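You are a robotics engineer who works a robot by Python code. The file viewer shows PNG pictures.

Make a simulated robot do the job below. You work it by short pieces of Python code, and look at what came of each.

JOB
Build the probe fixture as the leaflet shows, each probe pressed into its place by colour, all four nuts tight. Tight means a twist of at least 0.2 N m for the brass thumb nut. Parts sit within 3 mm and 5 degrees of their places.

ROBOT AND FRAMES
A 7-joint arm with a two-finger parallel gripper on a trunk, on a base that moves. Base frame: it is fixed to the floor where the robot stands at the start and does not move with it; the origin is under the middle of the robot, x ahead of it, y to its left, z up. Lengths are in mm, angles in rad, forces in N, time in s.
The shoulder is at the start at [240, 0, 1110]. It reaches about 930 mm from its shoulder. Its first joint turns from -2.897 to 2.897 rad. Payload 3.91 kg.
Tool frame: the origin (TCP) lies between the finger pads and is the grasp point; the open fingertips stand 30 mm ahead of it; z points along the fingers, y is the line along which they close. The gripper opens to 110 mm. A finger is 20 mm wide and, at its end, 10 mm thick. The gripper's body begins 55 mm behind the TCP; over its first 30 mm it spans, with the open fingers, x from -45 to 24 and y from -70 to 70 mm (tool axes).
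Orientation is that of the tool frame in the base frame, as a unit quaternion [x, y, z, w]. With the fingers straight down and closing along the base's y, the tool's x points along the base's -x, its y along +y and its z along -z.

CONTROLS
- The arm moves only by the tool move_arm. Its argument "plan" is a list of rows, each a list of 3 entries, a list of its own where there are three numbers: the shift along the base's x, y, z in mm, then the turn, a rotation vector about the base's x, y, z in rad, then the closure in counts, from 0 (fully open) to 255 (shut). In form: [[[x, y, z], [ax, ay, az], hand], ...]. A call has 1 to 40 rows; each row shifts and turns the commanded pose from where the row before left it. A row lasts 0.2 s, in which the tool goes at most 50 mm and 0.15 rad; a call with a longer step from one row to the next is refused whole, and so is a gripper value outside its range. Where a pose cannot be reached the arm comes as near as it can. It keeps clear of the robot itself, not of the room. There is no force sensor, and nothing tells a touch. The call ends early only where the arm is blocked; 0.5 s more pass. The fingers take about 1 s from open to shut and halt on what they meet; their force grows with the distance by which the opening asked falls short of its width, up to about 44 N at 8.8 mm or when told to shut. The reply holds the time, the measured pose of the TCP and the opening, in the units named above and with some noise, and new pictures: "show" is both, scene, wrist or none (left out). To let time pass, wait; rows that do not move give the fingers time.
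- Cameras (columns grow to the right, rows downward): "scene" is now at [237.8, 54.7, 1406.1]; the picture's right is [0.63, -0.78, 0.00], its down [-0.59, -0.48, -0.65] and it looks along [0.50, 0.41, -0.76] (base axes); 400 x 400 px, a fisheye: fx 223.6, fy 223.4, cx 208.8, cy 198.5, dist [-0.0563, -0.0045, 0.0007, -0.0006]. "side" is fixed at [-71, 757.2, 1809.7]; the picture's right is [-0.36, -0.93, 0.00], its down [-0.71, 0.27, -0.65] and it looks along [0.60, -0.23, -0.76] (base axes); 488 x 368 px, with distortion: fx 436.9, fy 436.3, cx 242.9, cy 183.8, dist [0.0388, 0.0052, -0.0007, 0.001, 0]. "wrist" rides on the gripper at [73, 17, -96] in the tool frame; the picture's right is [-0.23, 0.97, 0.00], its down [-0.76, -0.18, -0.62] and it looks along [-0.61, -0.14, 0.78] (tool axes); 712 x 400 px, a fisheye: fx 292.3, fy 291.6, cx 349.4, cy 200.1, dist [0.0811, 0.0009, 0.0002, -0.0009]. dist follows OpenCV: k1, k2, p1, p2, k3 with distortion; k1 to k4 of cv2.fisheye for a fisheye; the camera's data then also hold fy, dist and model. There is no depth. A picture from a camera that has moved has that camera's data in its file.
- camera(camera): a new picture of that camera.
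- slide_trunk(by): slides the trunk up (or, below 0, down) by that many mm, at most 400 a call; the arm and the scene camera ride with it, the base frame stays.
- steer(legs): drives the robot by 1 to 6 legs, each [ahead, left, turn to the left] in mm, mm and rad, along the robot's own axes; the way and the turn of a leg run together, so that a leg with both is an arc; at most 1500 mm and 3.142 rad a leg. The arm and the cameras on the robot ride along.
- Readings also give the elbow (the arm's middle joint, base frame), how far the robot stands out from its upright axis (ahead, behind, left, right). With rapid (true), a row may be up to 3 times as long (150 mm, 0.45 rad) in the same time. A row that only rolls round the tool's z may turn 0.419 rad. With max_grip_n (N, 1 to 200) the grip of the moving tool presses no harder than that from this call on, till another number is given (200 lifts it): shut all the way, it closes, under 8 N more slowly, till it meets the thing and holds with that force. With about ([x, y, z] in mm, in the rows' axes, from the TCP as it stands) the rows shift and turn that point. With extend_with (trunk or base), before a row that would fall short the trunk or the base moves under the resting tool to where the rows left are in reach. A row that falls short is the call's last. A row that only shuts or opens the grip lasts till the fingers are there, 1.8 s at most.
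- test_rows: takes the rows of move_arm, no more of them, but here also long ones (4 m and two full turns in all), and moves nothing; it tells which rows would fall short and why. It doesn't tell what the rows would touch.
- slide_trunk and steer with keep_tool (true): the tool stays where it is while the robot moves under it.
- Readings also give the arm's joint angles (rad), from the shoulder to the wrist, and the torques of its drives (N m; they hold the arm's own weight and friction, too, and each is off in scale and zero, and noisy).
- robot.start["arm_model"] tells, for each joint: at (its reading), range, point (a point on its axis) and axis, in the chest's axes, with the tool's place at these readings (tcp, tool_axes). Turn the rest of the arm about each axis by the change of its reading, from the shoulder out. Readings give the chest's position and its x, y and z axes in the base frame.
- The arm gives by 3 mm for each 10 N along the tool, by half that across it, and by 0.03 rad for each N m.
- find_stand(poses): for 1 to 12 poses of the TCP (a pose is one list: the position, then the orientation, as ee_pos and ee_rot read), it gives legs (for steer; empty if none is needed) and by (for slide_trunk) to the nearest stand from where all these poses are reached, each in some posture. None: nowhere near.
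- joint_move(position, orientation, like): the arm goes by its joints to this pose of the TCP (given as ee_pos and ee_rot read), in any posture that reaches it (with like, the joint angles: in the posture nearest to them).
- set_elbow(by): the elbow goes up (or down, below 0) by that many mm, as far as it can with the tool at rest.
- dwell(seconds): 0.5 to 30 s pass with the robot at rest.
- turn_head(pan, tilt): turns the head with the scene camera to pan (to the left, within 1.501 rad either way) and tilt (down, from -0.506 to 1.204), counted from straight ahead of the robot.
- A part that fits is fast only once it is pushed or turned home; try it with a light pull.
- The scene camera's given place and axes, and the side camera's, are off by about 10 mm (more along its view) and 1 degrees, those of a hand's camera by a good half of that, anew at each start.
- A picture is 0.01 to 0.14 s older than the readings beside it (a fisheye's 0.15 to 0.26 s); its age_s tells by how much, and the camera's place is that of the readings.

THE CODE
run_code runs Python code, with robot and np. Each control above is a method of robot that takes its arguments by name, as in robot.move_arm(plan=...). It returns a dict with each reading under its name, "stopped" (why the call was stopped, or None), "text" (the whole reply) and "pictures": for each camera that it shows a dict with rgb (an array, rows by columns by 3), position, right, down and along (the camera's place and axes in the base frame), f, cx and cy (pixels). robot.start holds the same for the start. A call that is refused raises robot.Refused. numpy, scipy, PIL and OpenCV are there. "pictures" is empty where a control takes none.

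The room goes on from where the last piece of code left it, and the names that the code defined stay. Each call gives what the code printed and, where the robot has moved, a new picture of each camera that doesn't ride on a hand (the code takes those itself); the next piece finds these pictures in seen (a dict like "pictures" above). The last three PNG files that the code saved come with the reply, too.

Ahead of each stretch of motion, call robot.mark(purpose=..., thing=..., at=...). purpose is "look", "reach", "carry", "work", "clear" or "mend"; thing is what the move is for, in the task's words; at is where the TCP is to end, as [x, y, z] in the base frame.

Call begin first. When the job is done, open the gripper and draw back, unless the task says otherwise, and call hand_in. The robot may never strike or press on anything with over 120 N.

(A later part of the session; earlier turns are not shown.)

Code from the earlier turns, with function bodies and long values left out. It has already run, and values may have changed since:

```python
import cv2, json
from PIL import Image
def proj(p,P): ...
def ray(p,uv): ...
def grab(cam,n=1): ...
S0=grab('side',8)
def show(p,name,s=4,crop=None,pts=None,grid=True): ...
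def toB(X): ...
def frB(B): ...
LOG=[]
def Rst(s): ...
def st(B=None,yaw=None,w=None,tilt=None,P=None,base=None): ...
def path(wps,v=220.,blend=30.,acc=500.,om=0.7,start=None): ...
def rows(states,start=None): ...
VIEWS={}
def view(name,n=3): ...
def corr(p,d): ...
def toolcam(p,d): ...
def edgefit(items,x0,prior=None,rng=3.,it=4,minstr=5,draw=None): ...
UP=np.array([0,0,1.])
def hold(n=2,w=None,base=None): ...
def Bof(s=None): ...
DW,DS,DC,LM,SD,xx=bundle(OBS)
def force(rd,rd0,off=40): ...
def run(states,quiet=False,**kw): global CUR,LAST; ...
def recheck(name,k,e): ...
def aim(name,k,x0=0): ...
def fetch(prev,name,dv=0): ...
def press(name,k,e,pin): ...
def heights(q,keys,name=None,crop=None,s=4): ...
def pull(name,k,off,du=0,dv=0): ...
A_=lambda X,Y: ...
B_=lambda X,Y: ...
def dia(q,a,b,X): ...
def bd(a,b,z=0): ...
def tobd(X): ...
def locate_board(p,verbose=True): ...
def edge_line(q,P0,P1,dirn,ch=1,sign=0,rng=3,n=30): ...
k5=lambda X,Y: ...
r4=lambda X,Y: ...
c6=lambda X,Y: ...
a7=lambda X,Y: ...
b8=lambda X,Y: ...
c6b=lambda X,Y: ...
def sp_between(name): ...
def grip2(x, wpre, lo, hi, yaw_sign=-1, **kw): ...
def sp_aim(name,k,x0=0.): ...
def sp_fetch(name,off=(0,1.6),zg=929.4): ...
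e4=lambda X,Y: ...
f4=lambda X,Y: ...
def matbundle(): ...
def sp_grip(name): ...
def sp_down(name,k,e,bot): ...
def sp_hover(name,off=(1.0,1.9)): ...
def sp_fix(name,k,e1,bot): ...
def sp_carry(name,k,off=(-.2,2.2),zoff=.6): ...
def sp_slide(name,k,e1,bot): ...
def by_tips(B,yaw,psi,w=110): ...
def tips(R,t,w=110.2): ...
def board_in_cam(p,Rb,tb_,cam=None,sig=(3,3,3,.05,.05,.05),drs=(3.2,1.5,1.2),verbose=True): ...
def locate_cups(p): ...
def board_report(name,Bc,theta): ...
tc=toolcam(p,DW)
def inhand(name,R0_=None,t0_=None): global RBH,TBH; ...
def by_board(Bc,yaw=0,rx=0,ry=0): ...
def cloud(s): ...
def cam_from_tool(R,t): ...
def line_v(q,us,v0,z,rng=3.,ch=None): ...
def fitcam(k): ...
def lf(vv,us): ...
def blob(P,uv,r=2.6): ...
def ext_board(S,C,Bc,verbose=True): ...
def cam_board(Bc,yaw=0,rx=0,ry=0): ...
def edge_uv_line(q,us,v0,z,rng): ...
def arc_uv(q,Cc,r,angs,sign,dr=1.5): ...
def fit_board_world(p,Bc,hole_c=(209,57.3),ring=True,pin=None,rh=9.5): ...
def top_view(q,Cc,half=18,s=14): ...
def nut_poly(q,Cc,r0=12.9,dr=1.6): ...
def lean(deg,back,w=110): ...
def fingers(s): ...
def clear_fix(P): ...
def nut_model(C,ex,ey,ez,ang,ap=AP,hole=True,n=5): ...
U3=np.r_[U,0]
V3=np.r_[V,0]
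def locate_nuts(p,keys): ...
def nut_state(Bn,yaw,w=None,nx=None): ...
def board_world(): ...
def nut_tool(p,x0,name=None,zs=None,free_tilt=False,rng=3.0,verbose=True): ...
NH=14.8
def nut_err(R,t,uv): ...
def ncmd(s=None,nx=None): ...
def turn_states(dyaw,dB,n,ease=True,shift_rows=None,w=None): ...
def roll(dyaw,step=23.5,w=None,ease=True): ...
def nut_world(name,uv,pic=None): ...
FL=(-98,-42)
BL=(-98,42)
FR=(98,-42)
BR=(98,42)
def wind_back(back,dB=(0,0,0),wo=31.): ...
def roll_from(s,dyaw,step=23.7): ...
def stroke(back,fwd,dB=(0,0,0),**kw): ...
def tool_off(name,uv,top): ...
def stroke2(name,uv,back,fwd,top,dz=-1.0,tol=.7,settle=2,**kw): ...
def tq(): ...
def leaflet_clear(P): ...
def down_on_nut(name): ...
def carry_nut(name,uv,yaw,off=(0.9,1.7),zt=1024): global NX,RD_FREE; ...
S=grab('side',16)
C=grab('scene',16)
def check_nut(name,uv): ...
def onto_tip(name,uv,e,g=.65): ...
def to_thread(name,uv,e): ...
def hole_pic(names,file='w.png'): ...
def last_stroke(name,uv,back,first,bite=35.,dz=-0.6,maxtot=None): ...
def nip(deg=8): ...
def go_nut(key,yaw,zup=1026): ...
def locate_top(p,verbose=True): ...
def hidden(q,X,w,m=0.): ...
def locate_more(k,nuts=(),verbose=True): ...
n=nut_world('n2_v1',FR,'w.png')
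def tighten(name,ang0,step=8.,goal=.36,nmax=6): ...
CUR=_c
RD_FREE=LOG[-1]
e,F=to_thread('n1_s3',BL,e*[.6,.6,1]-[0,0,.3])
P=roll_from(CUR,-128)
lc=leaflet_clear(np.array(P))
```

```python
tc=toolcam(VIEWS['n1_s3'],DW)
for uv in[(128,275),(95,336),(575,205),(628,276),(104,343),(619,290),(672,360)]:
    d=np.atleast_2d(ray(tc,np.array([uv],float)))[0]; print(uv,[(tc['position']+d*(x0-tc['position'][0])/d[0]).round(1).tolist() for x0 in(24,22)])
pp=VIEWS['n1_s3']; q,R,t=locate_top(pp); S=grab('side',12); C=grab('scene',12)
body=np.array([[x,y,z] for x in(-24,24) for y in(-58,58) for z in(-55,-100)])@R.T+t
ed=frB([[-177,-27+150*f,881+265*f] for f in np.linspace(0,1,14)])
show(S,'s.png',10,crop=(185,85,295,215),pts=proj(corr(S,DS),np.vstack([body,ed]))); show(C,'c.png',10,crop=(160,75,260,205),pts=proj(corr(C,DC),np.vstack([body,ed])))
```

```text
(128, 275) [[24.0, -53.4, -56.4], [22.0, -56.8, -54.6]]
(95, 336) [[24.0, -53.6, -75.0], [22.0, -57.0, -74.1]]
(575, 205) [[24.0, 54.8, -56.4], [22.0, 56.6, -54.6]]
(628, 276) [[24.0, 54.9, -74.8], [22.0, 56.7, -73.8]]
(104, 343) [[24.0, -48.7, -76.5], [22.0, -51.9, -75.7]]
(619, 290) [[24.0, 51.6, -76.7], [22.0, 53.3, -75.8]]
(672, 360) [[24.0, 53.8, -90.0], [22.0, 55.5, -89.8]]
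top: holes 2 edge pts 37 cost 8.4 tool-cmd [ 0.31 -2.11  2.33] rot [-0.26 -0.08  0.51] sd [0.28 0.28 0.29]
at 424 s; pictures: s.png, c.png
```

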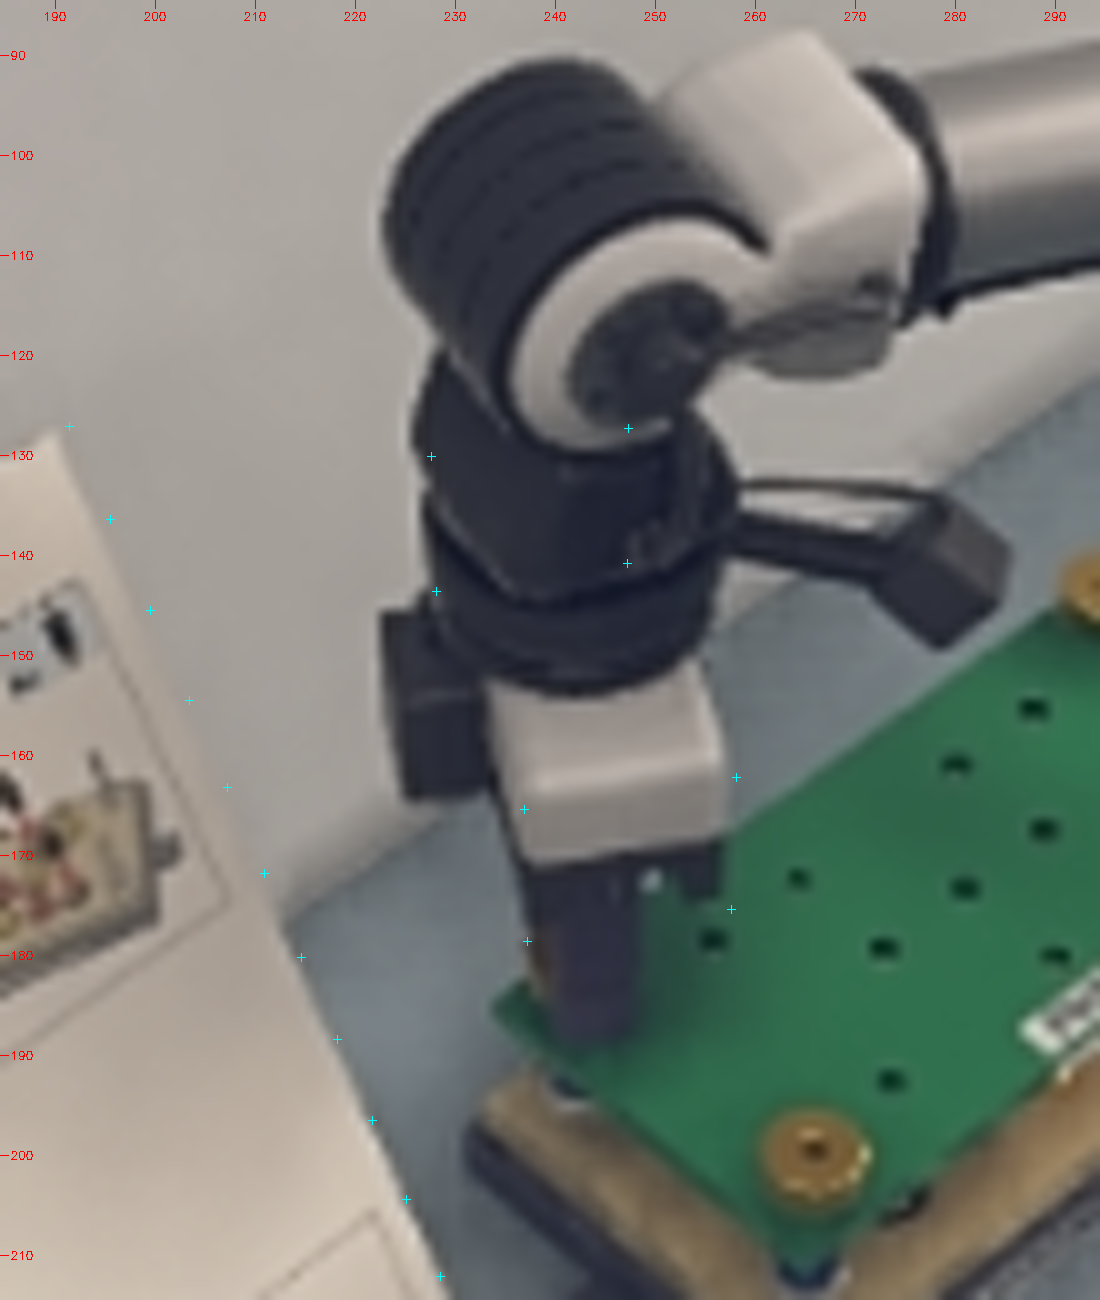

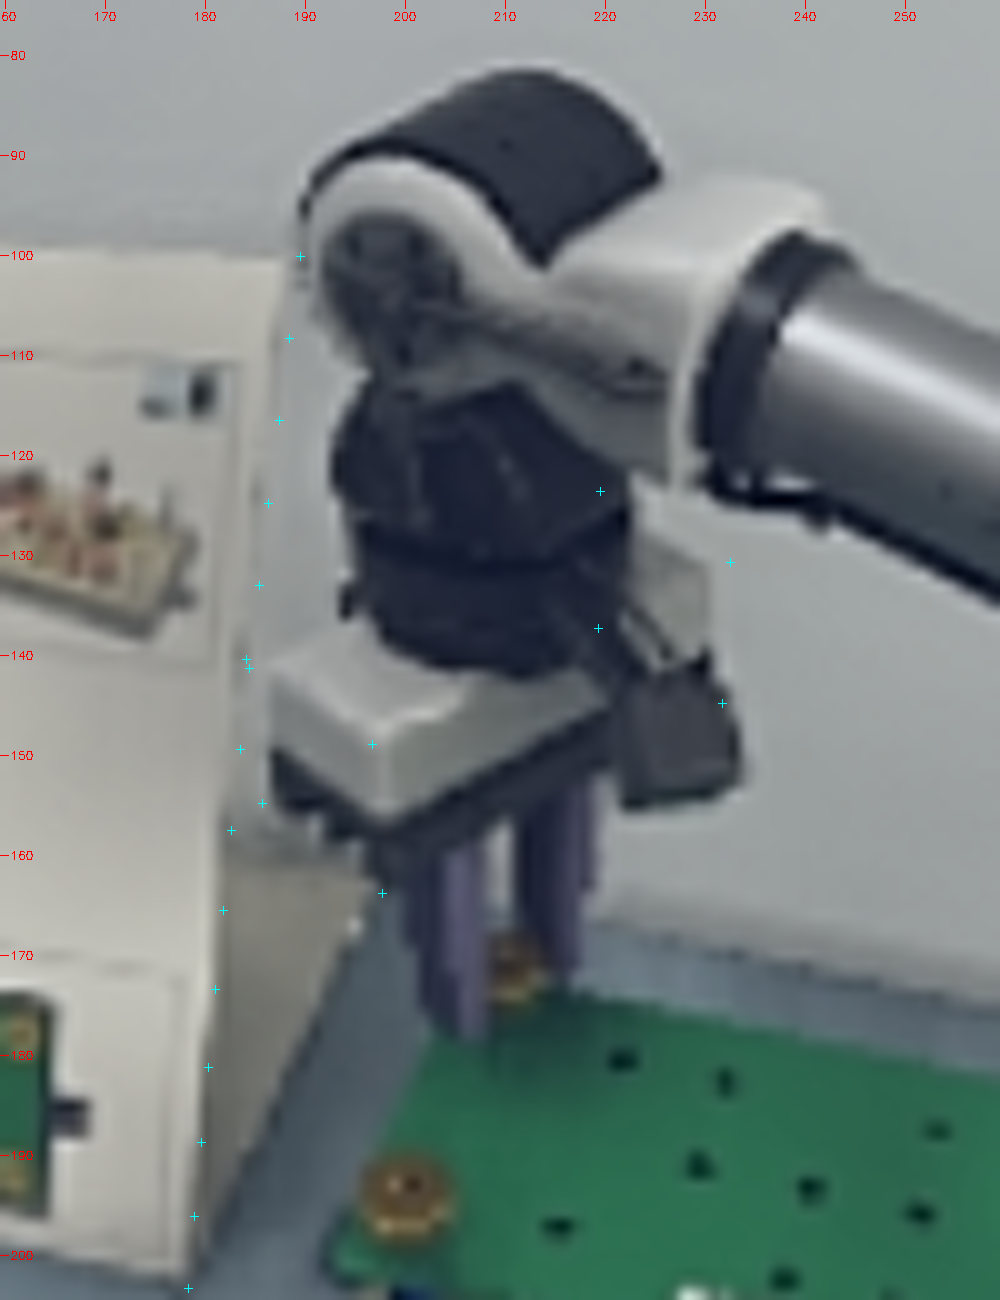

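```python
def leaflet_clear(P,hw=17,dep=30,ue=-177,body=True):
    tc=toolcam(VIEWS['v1'],DW); box=np.array([tc['position']+a*tc['right']+b*tc['down']-c*tc['along'] for a in np.linspace(-hw,hw,5) for b in np.linspace(-hw,hw,5) for c in np.linspace(0,dep,4)])
    bd=np.array([[x,y,z] for x in(-24,0,24) for y in(-58,58) for z in(-50,-75,-100)]+[[-60,y,z] for y in(-22,0,22) for z in(-70,-120)]); pts=np.vstack([box,bd]) if body else box; best=1e9; Q=np.vstack([CUR[None],P])
    d=np.array([150,265.]); L=np.linalg.norm(d); d/=L
    for a,b in zip(Q[:-1],Q[1:]):
        for t in(.25,.5,.75,1):
            s=a+(b-a)*t; X=toB(Rst(s).apply(pts)+s[:3]); r=X[:,1:]-[-27,881]; al=np.clip(r@d,0,L); e=np.linalg.norm(r-al[:,None]*d,axis=1)
            best=min(best,np.hypot(e,np.maximum(X[:,0]-ue,0)).min())
    return round(best,1)
P=roll_from(CUR,-130); lc=leaflet_clear(np.array(P)); print('leaflet',lc); assert lc>12
run(P+hold(2,base=P[-1])); print(force(LOG[-1],RD_FREE,30))
n=nut_world('n1_t1',BL); show(VIEWS['n1_t1'],'w.png',2)
S=grab('side',12); C=grab('scene',12)
tc=toolcam(VIEWS['v1'],DW); box=np.array([tc['position']+a*tc['right']+b*tc['down']-c*tc['along'] for a in(-17,17) for b in(-17,17) for c in(0,30)])@n['R'].T+n['t']
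show(S,'s.png',10,crop=(180,110,280,210),pts=proj(corr(S,DS),np.vstack([box,ed]))); show(C,'c.png',10,crop=(150,90,250,190),pts=proj(corr(C,DC),np.vstack([box,ed])))
```

```text
leaflet 18.3
t 426.2 stopped None pos [595.2, 501.1, 990.6] B [-98.7  42.1 990.6] yaw -71.30 zdir [-0.003  0.004 -1.   ] w 25.1
   q [0.124, 1.709, -1.47, 1.782, -1.412, 1.637, -0.602] tau [1.28, 16.18, 7.43, -1.33, -0.16, 0.41, 0.05] elbow [597.1, 141.4, 1164.5] chest [139.8, 148.0, 1112.3]
[-1.8  -0.63  5.34 -0.04]
top: holes 1 edge pts 73 cost 16.5 tool-cmd [-1.02 -1.36  1.26] rot [-0.1   0.21  0.93] sd [0.34 0.35 0.32]
n1_t1 nut top 971.91 gap 3.01 flats at 18.1, to pads -0.9 side 0.79 69 69 0.2 | stud in tool [-0.87 -1.13 19.91] w 25.1 tau7 0.05
at 426 s; pictures: scene, side, w.png, s.png, c.png
```

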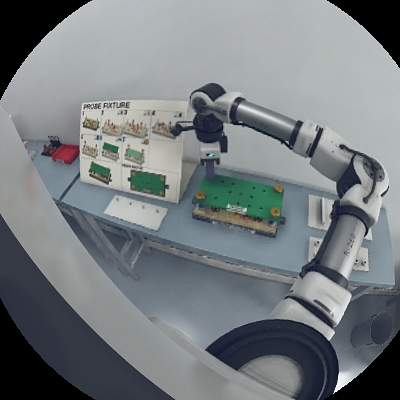

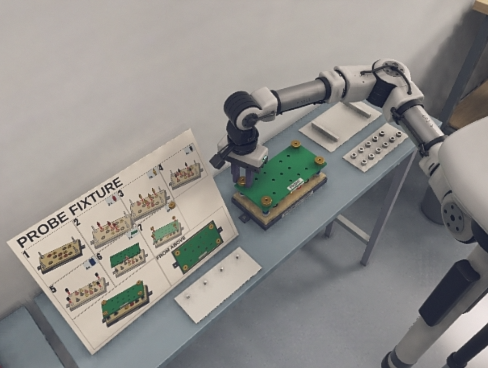

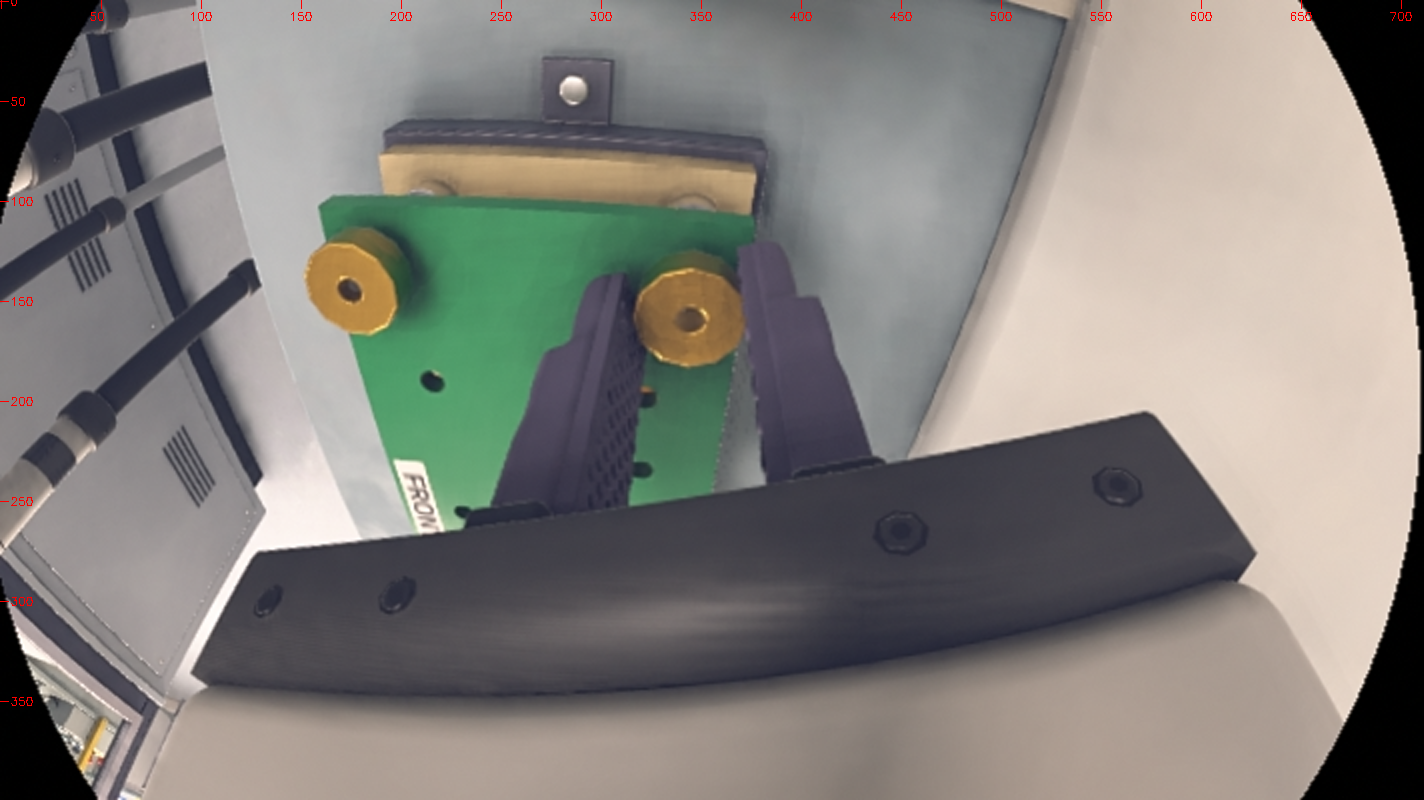

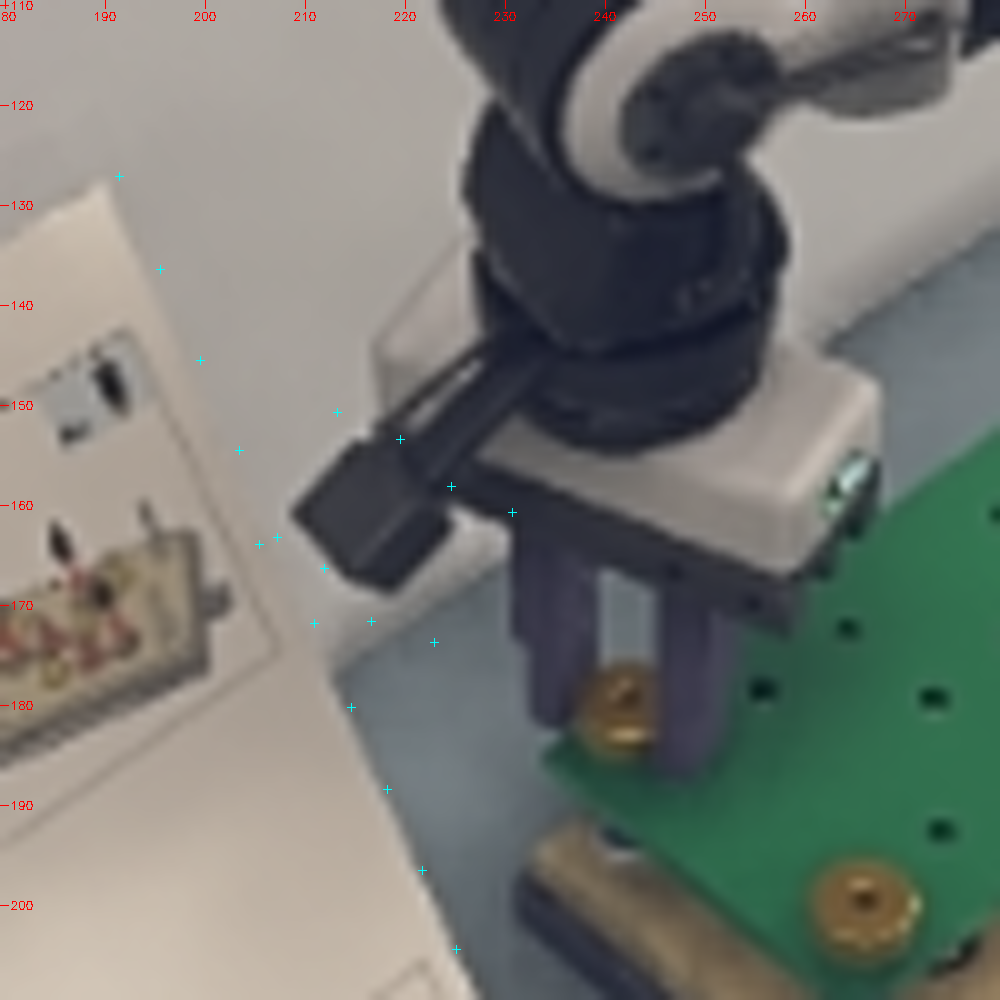

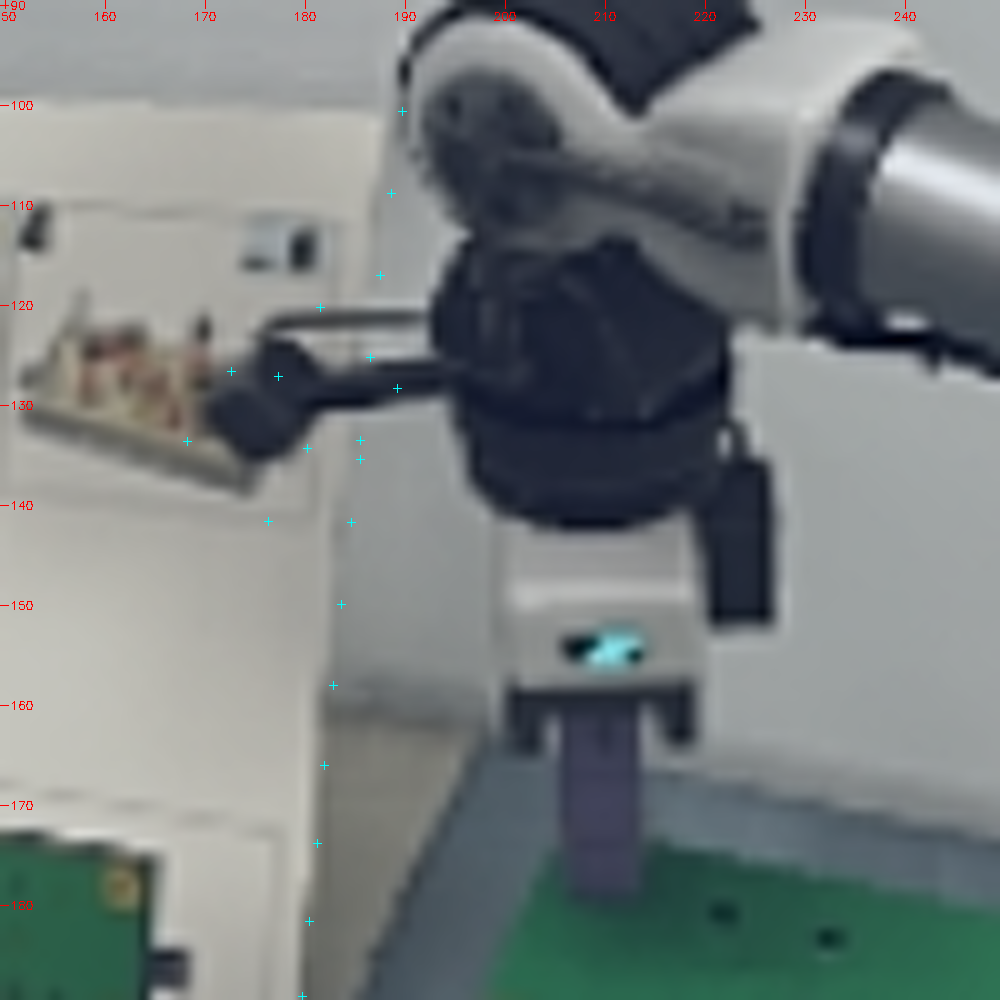

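```python
def short_stroke(dz,y_hi=59.,y_lo=-83.):
    A=wind_back(y_hi-np.degrees(CUR[5]),(0,0,dz)); c=st(w=0,base=A[-1]); P=roll_from(c,y_lo-y_hi)
    St=A+[A[-1]]+[c]+P+[P[-1]]; lc=leaflet_clear(np.array(St)); assert lc>8,lc
    run(St,quiet=True); print('lc',lc,'tau7',tq(),'w',LAST['gripper_width'],'F',force(LOG[-1],RD_FREE,30),'t',LAST['clock'])
for i,dz in enumerate([0,-.2,-.4,-.4]):
    short_stroke(dz); n=nut_world('n1_t%d'%(i+2),BL,'w.png'); assert abs(tq())<.11
    assert np.hypot(*nut_tool(VIEWS['n1_t%d'%(i+2)],[0,0,18.5,0],verbose=False)[:2])<3.5
```

```text
lc 9.4 tau7 0.02 w 25.1 F [-3.5   1.26 -1.55 -0.01] t 431.5
top: holes 3 edge pts 48 cost 15.8 tool-cmd [-0.78 -1.62 -1.39] rot [0.13 0.26 0.34] sd [0.31 0.32 0.28]
n1_t2 nut top 972.15 gap 3.25 flats at 25.1, to pads -12.2 side 0.43 67 68 0.15 | stud in tool [-0.87 -0.72 17.  ] w 25.1 tau7 0.02
lc 9.3 tau7 0.0 w 25.1 F [ 0.21 -0.35  0.83  0.01] t 436.7
top: holes 3 edge pts 50 cost 25.4 tool-cmd [-0.07 -1.03 -1.25] rot [ 0.1  -0.05  0.67] sd [0.33 0.32 0.28]
n1_t3 nut top 971.98 gap 3.08 flats at 3.8, to pads -3.8 side 0.95 68 68 0.12 | stud in tool [ 0.01 -1.2  17.12] w 25.1 tau7 0.0
lc 9.1 tau7 0.0 w 24.7 F [ 0.12 -0.27  0.87  0.01] t 441.7
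top: holes 2 edge pts 41 cost 74.8 tool-cmd [ 1.27  2.86 -0.7 ] rot [-0.23 -0.03  1.06] sd [0.36 0.37 0.28]
n1_t4 nut top 971.47 gap 2.57 flats at 22.8, to pads 14.8 side -0.33 19 68 0.46 | stud in tool [ 1.86 -4.76 17.8 ] w 24.7 tau7 0.0
lc 9.0 tau7 -0.01 w 23.3 F [-0.03 -0.92 -5.44  0.02] t 447.5
top: holes 3 edge pts 48 cost 15.5 tool-cmd [ 0.17 -1.58 -1.37] rot [-0.04 -0.1   0.68] sd [0.3  0.33 0.27]
n1_t5 nut top 970.68 gap 1.78 flats at 16.7, to pads 9.0 side 0.23 61 62 0.2 | stud in tool [ 0.18 -0.57 17.5 ] w 23.3 tau7 -0.01
at 448 s; pictures: scene, side, w.png
```

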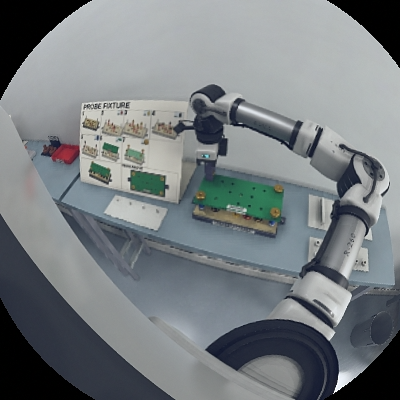

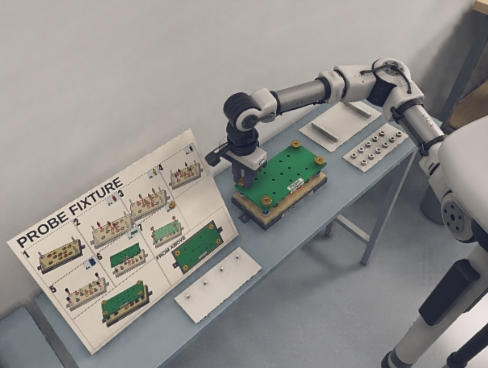

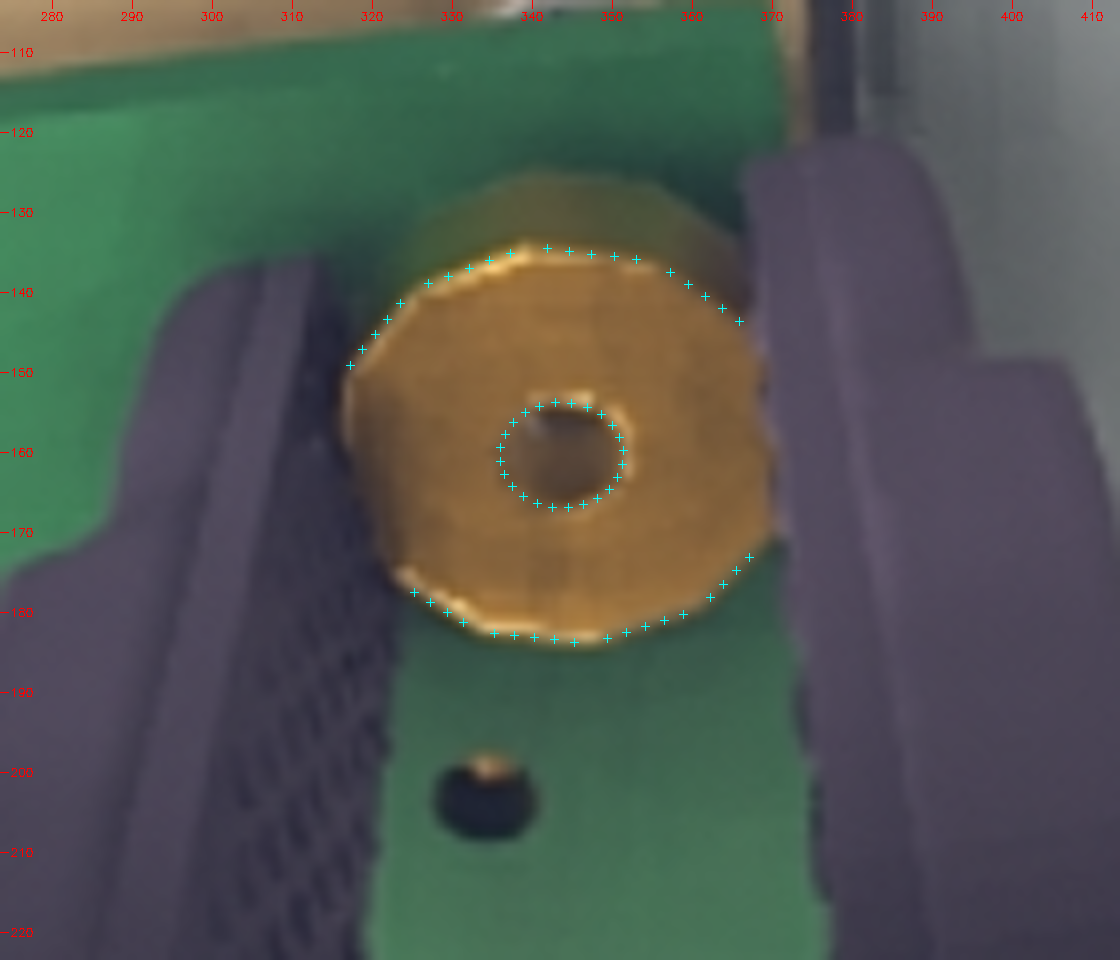

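```python
for i in range(5):
    short_stroke(-.4); n=nut_world('n1_t%d'%(i+6),BL,'w.png')
    if tq()>.1: break
    assert np.hypot(*nut_tool(VIEWS['n1_t%d'%(i+6)],[0,0,18.5,0],verbose=False)[:2])<3.5
```

```text
lc 8.8 tau7 0.0 w 23.4 F [-0.3  -0.18 -1.77  0.01] t 453.0
top: holes 3 edge pts 48 cost 44.6 tool-cmd [ 0.08 -0.19 -0.33] rot [-0.09  0.04  1.  ] sd [0.35 0.32 0.28]
n1_t6 nut top 971.50 gap 2.60 flats at 29.1, to pads -8.9 side 1.74 61 63 0.21 | stud in tool [ 0.24 -1.95 17.33] w 23.4 tau7 0.0
lc 8.6 tau7 -0.09 w 23.4 F [ 0.25 -0.6   4.75  0.1 ] t 459.0
top: holes 3 edge pts 48 cost 16.7 tool-cmd [-0.03 -1.57  0.45] rot [0.08 0.14 0.52] sd [0.31 0.33 0.28]
n1_t7 nut top 969.80 gap 0.90 flats at 12.7, to pads 5.1 side 0.18 60 62 0.29 | stud in tool [-0.09 -0.65 19.41] w 23.4 tau7 -0.09
lc 8.4 tau7 0.01 w 23.5 F [ 0.02 -0.51  0.8  -0.  ] t 464.3
top: holes 3 edge pts 48 cost 16.3 tool-cmd [ 0.12 -1.4  -0.87] rot [-0.18  0.07  0.79] sd [0.3  0.33 0.28]
n1_t8 nut top 969.72 gap 0.82 flats at 28.3, to pads -9.5 side 0.39 59 63 0.18 | stud in tool [ 0.1  -0.72 17.77] w 23.5 tau7 0.01
lc 8.2 tau7 -0.01 w 23.3 F [-1.07 -0.34  0.72  0.02] t 469.8
top: holes 2 edge pts 43 cost 67.1 tool-cmd [ 1.2   2.19 -1.3 ] rot [-0.51  0.26  1.25] sd [0.36 0.36 0.28]
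n1_t9 nut top 970.27 gap 1.37 flats at 18.8, to pads 10.5 side -0.14 18 68 0.44 | stud in tool [ 1.63 -4.04 16.42] w 23.3 tau7 -0.01
Traceback (most recent call last):
  File "code158", line 3, in <module>
    short_stroke(-.4); n=nut_world('n1_t%d'%(i+6),BL,'w.png')
    ~~~~~~~~~~~~^^^^^
  File "code157", line 4, in short_stroke
    St=A+[A[-1]]+[c]+P+[P[-1]]; lc=leaflet_clear(np.array(St)); assert lc>8,lc
                                                                       ^^^^
AssertionError: 8.0
at 470 s; pictures: scene, side, w.png
```

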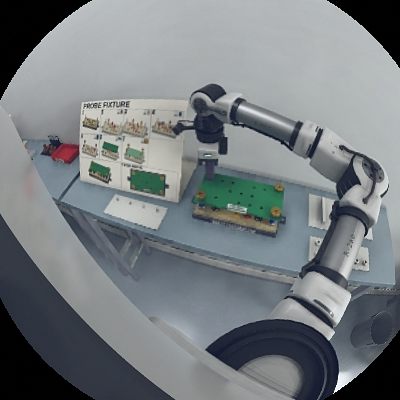

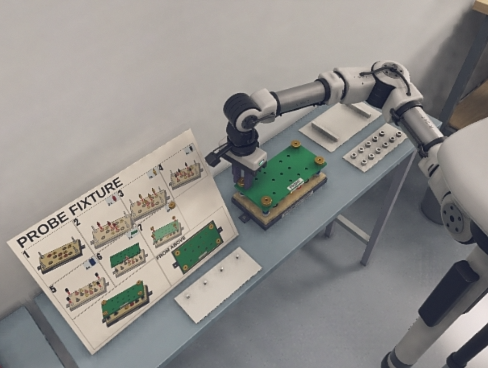

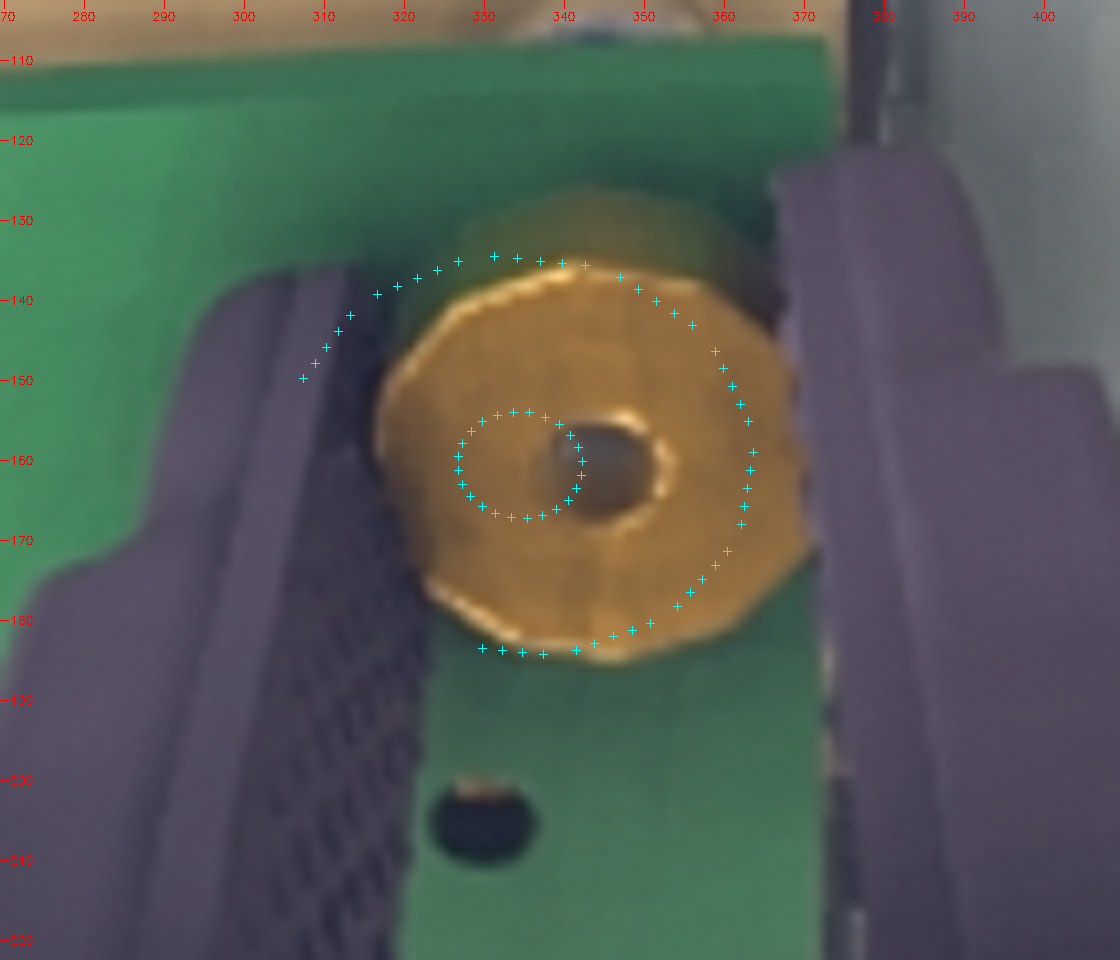

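```python
short_stroke(-.3,y_lo=-80.); print(nut_tool(view('n1_t10'),[0,0,18.5,0]))
if tq()<.1: tot=last_stroke('n1_t11',BL,139,47,bite=25,dz=-.2,maxtot=100)
```

```text
lc 8.2 tau7 -0.01 w 23.3 F [-0.27  0.05  0.91  0.02] t 475.0
nut in tool [-0.25 -0.41 18.5  -7.48] 62 62 0.3
[-0.249 -0.406 18.5   -7.481]
stud in tool [ 0.07  0.25 17.81]
turned 47 tau7 0.03 w 23.7 in hand [-0.3 -0.3 18.5  3.7]
turned 72 tau7 0.06 w 23.7 in hand [-0.2 -0.4 18.5  5.2]
turned 97 tau7 0.33 w 23.7 in hand [-0.5 -0.4 18.5  6.7]
at 481 s; pictures: scene, side
```

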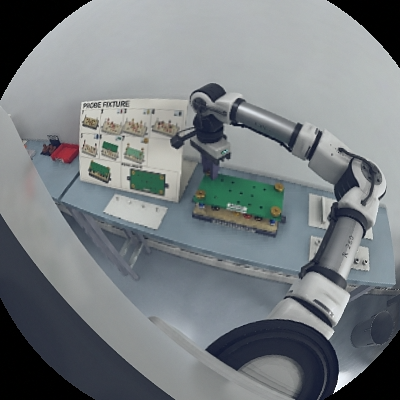

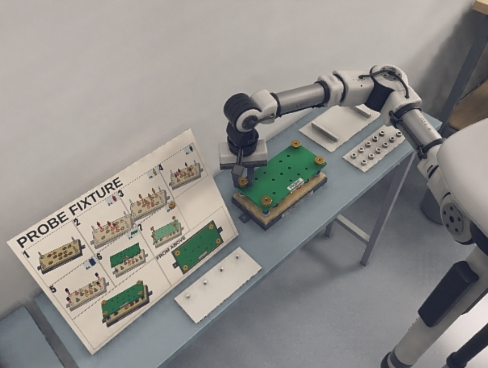

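```python
nip(7); print(nut_tool(view('n1_v1'),[-.5,-.4,18.5,6.7],'w.png'))
if tq()<.38: tighten('n1_w',7,step=8,goal=.38,nmax=4)
```

```text
tau7 0.48 joint moved 6.5 of 7.0 deg w 23.3 yaw -45.0
nut in tool [-0.56 -0.35 18.5   8.49] 59 63 0.3
[-0.557 -0.348 18.5    8.494]
at 482 s; pictures: scene, side, w.png
```

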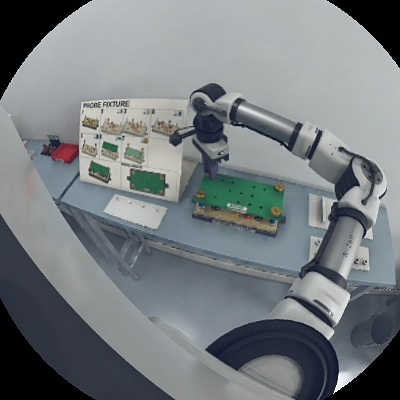

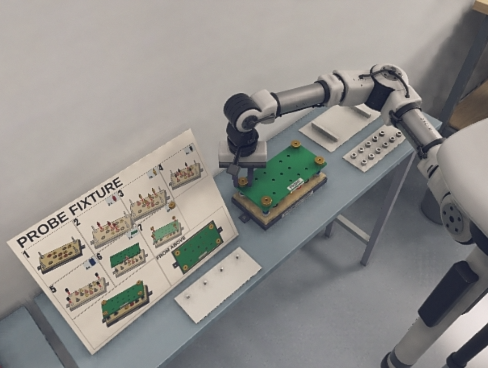

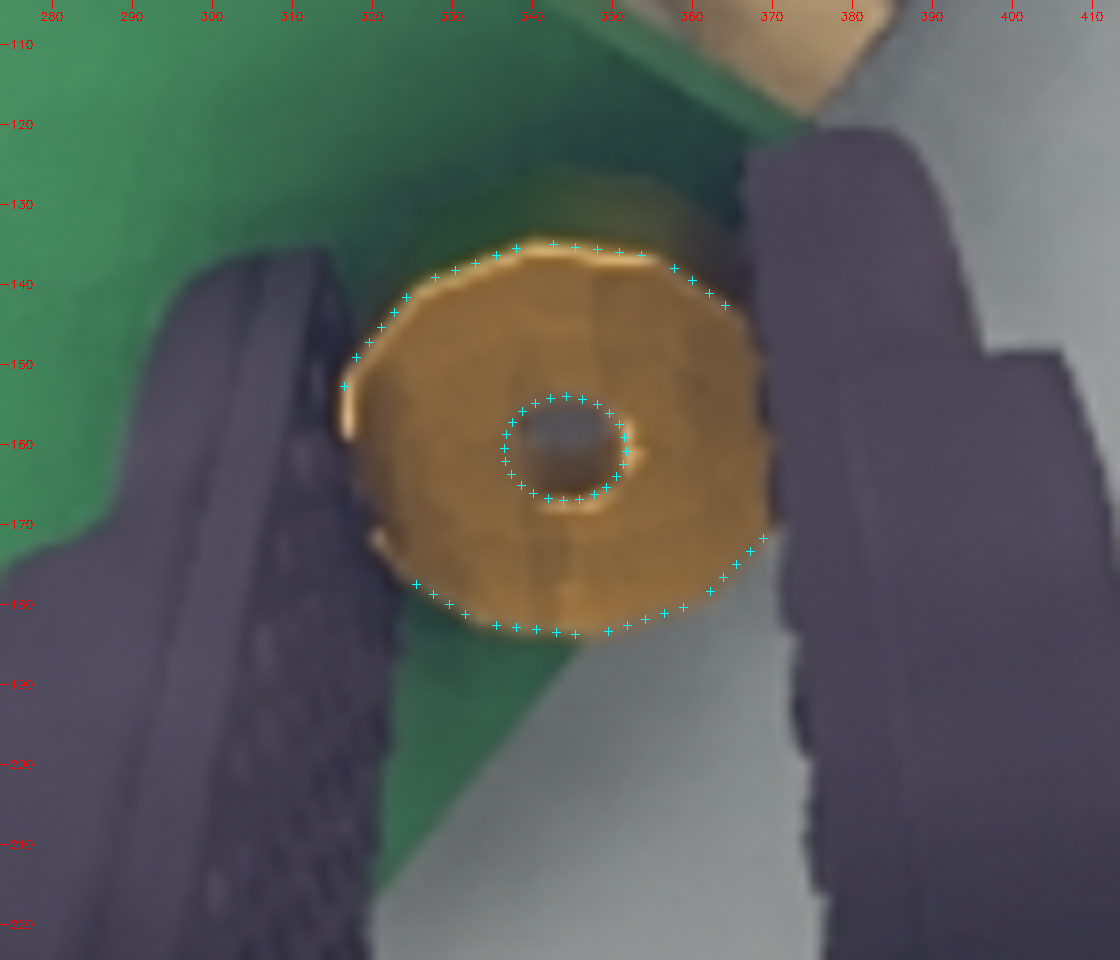

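```python
b=Bof(); o=st(w=38); E=st(B=[0,-85,1100],yaw=-5,w=110)
W0=st(B=b+[0,0,20],w=38); W1=st(B=b+[12,-22,58],yaw=-38,w=50)
P=path([(W0,80,10),(W1,150,25),(E,170)],acc=320,start=o); lc=leaflet_clear(P); print(len(P),lc); assert lc>15
assert 'every row' in robot.test_rows(plan=rows([o]+list(P)))['text']
robot.mark(purpose='clear',thing='brass thumb nut',at=[float(x) for x in E[:3].round(1)])
run([o],quiet=True); assert LAST['gripper_width']>30
run(list(P)+hold(3,base=E))
p=view('fin',10); show(p,'w.png',2)
S=grab('side',12); C=grab('scene',12); show(S,'s.png',2.5); show(C,'c.png',5,crop=(70,90,390,290))
```

```text
10 21.1
t 485.9 stopped None pos [511.6, 361.0, 1099.4] B [   0.8  -87.2 1099.4] yaw -4.36 zdir [-0.     0.002 -1.   ] w 108.0
   q [0.499, 1.836, -1.122, 2.176, -1.091, 1.765, -1.655] tau [-0.29, 13.36, 7.52, -4.13, 0.06, 0.07, 0.02] elbow [557.2, 12.9, 1215.1] chest [140.1, 147.8, 1107.8]
at 486 s; pictures: scene, side, w.png, s.png, c.png
```

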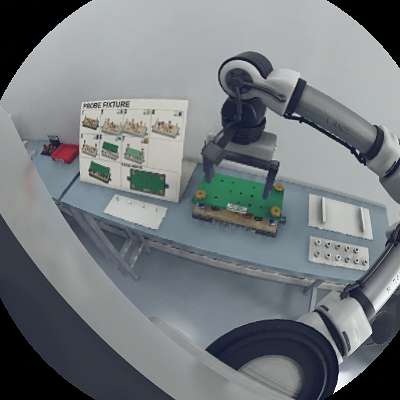

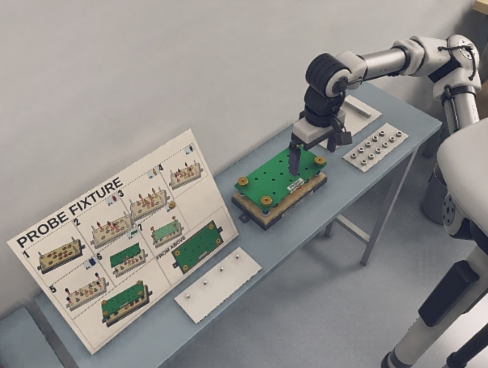

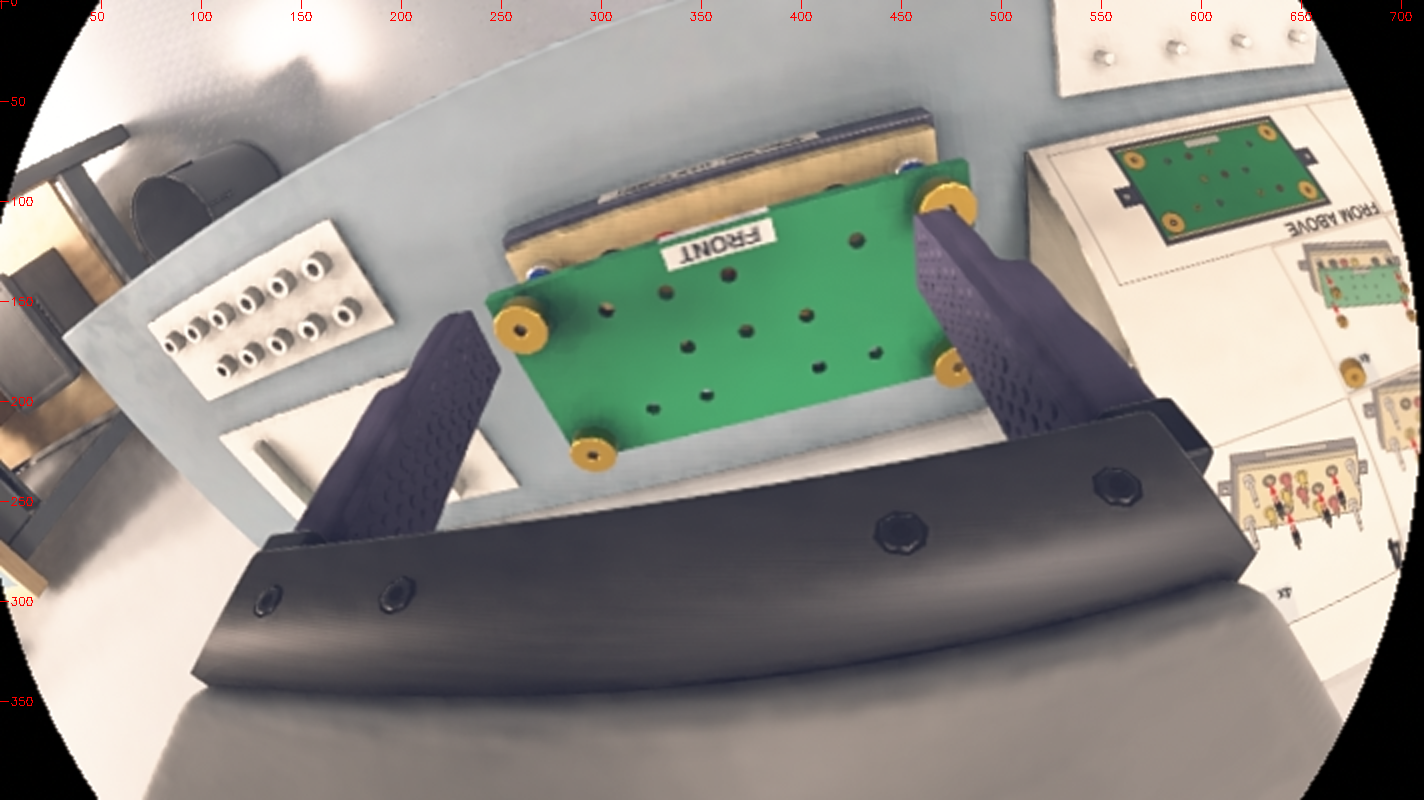

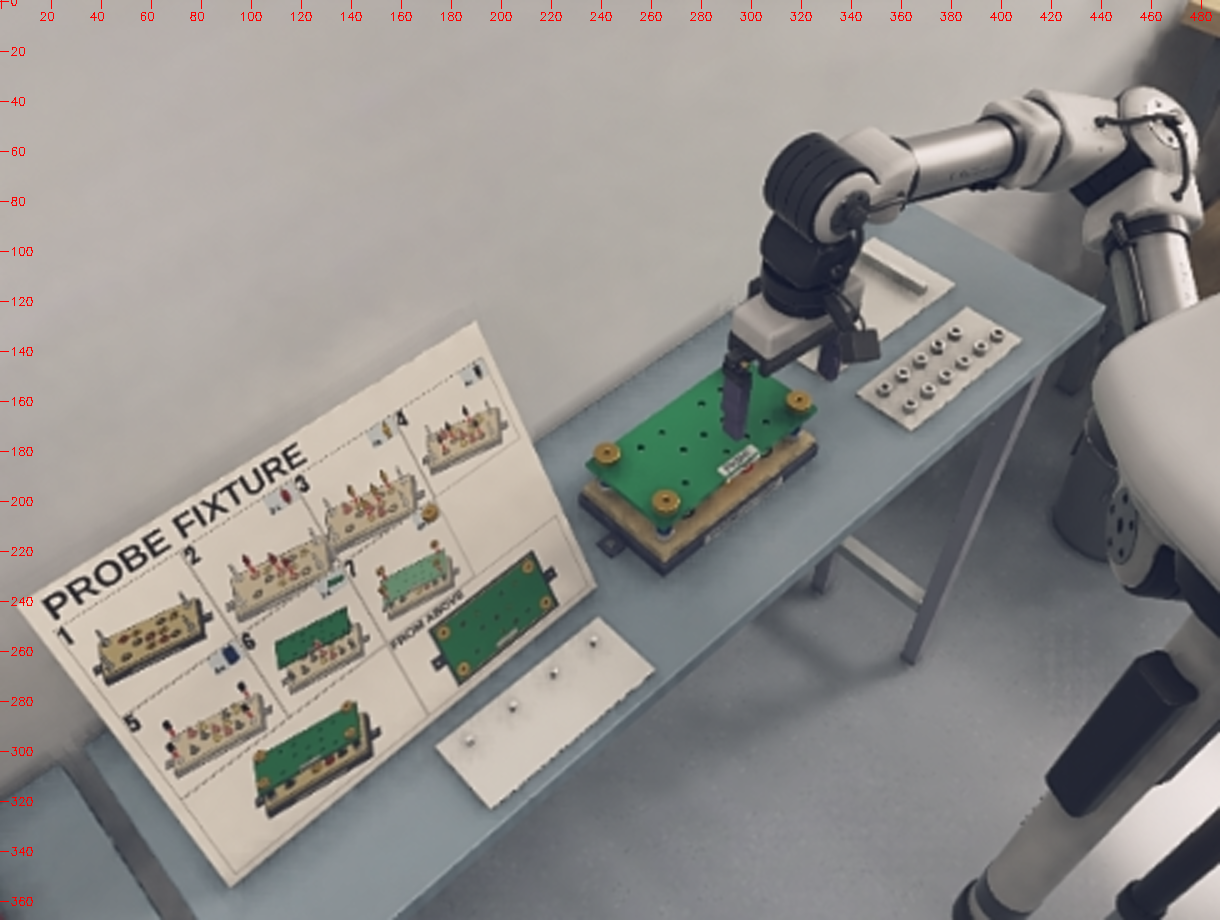

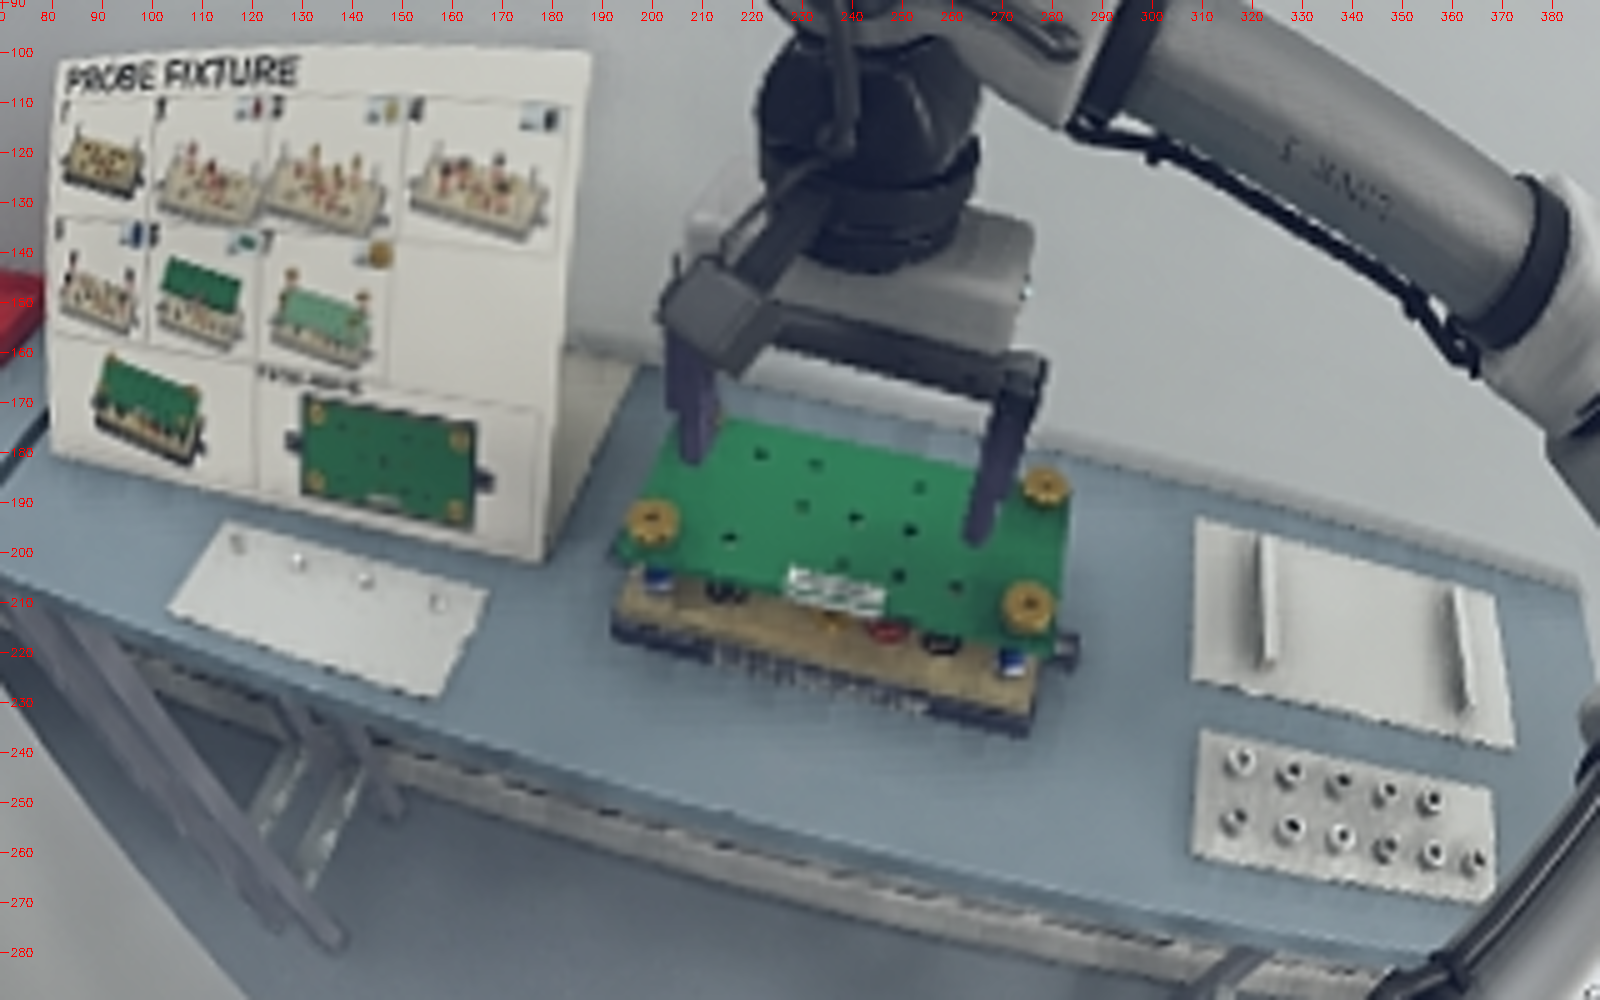

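```python
q,R,t=locate_top(p); w=p['rd']['gripper_width']; allp=[]
for nm,uv in(('FL',FL),('BL',BL),('FR',FR),('BR',BR)):
    P0=nut_model(frB([*uv,969.])[0],U3,V3,UP,0)[0]; c=R.T@(q['position']-t); Pt=(P0-t)@R; m=np.ones(len(P0),bool)
    for s_ in np.linspace(.1,.99,200):
        Y=c+(Pt-c)*s_; m&=~((np.abs(Y[:,0])<11.5)&(np.abs(Y[:,1])>w/2-1)&(np.abs(Y[:,1])<w/2+16)&(Y[:,2]<31.5)&(Y[:,2]>-60))
    best=None
    for a0 in(0,10,20):
        x,inf=edgefit([(q,lambda x:[a[m] for a in nut_model(frB([*uv,x[0]])[0],U3,V3,UP,np.radians(x[1]))])],[969.,a0],rng=2.)
        if best is None or inf['med']<best[1]['med']: best=(x,inf)
    print(nm,'top %.1f'%best[0][0],'gap %.1f'%(best[0][0]-NH-954.1),'flats %.0f'%(best[0][1]%30),best[1]['n'],best[1]['of'],best[1]['med']); allp.append(best[1]['uv'][0][::2])
ext_board(S,C,np.array([0,0,954.1]))
show(p,'w.png',5,crop=(235,45,505,245),pts=np.vstack(allp))
a=S0['rgb'].astype(float); b_=S['rgb'].astype(float); b_*=np.median(a,(0,1))/np.median(b_,(0,1))
d=np.clip(np.abs(a-b_).max(2)*5,0,255).astype(np.uint8)
Image.fromarray(cv2.resize(np.vstack([np.hstack([S0['rgb'],S['rgb']]),np.hstack([np.dstack([d]*3),np.zeros_like(S['rgb'])])]),None,fx=1.5,fy=1.5)).save('s.png')
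```

```text
top: holes 7 edge pts 120 cost 19.3 tool-cmd [ 0.04 -1.58 -0.54] rot [0.08 0.28 0.54] sd [0.44 0.45 0.19]
FL top 969.0 gap 0.1 flats 29 24 24 0.11
BL top 968.6 gap -0.3 flats 27 27 27 0.17
FR top 968.4 gap -0.5 flats 3 72 84 0.22
BR top 968.6 gap -0.3 flats 28 71 84 0.21
side 6 du,dv [0.55 0.78] yaw -0.17 rms 0.07
scene 9 du,dv [ 0.51 -0.42] yaw 0.05 rms 0.18
at 486 s; pictures: w.png, s.png
```

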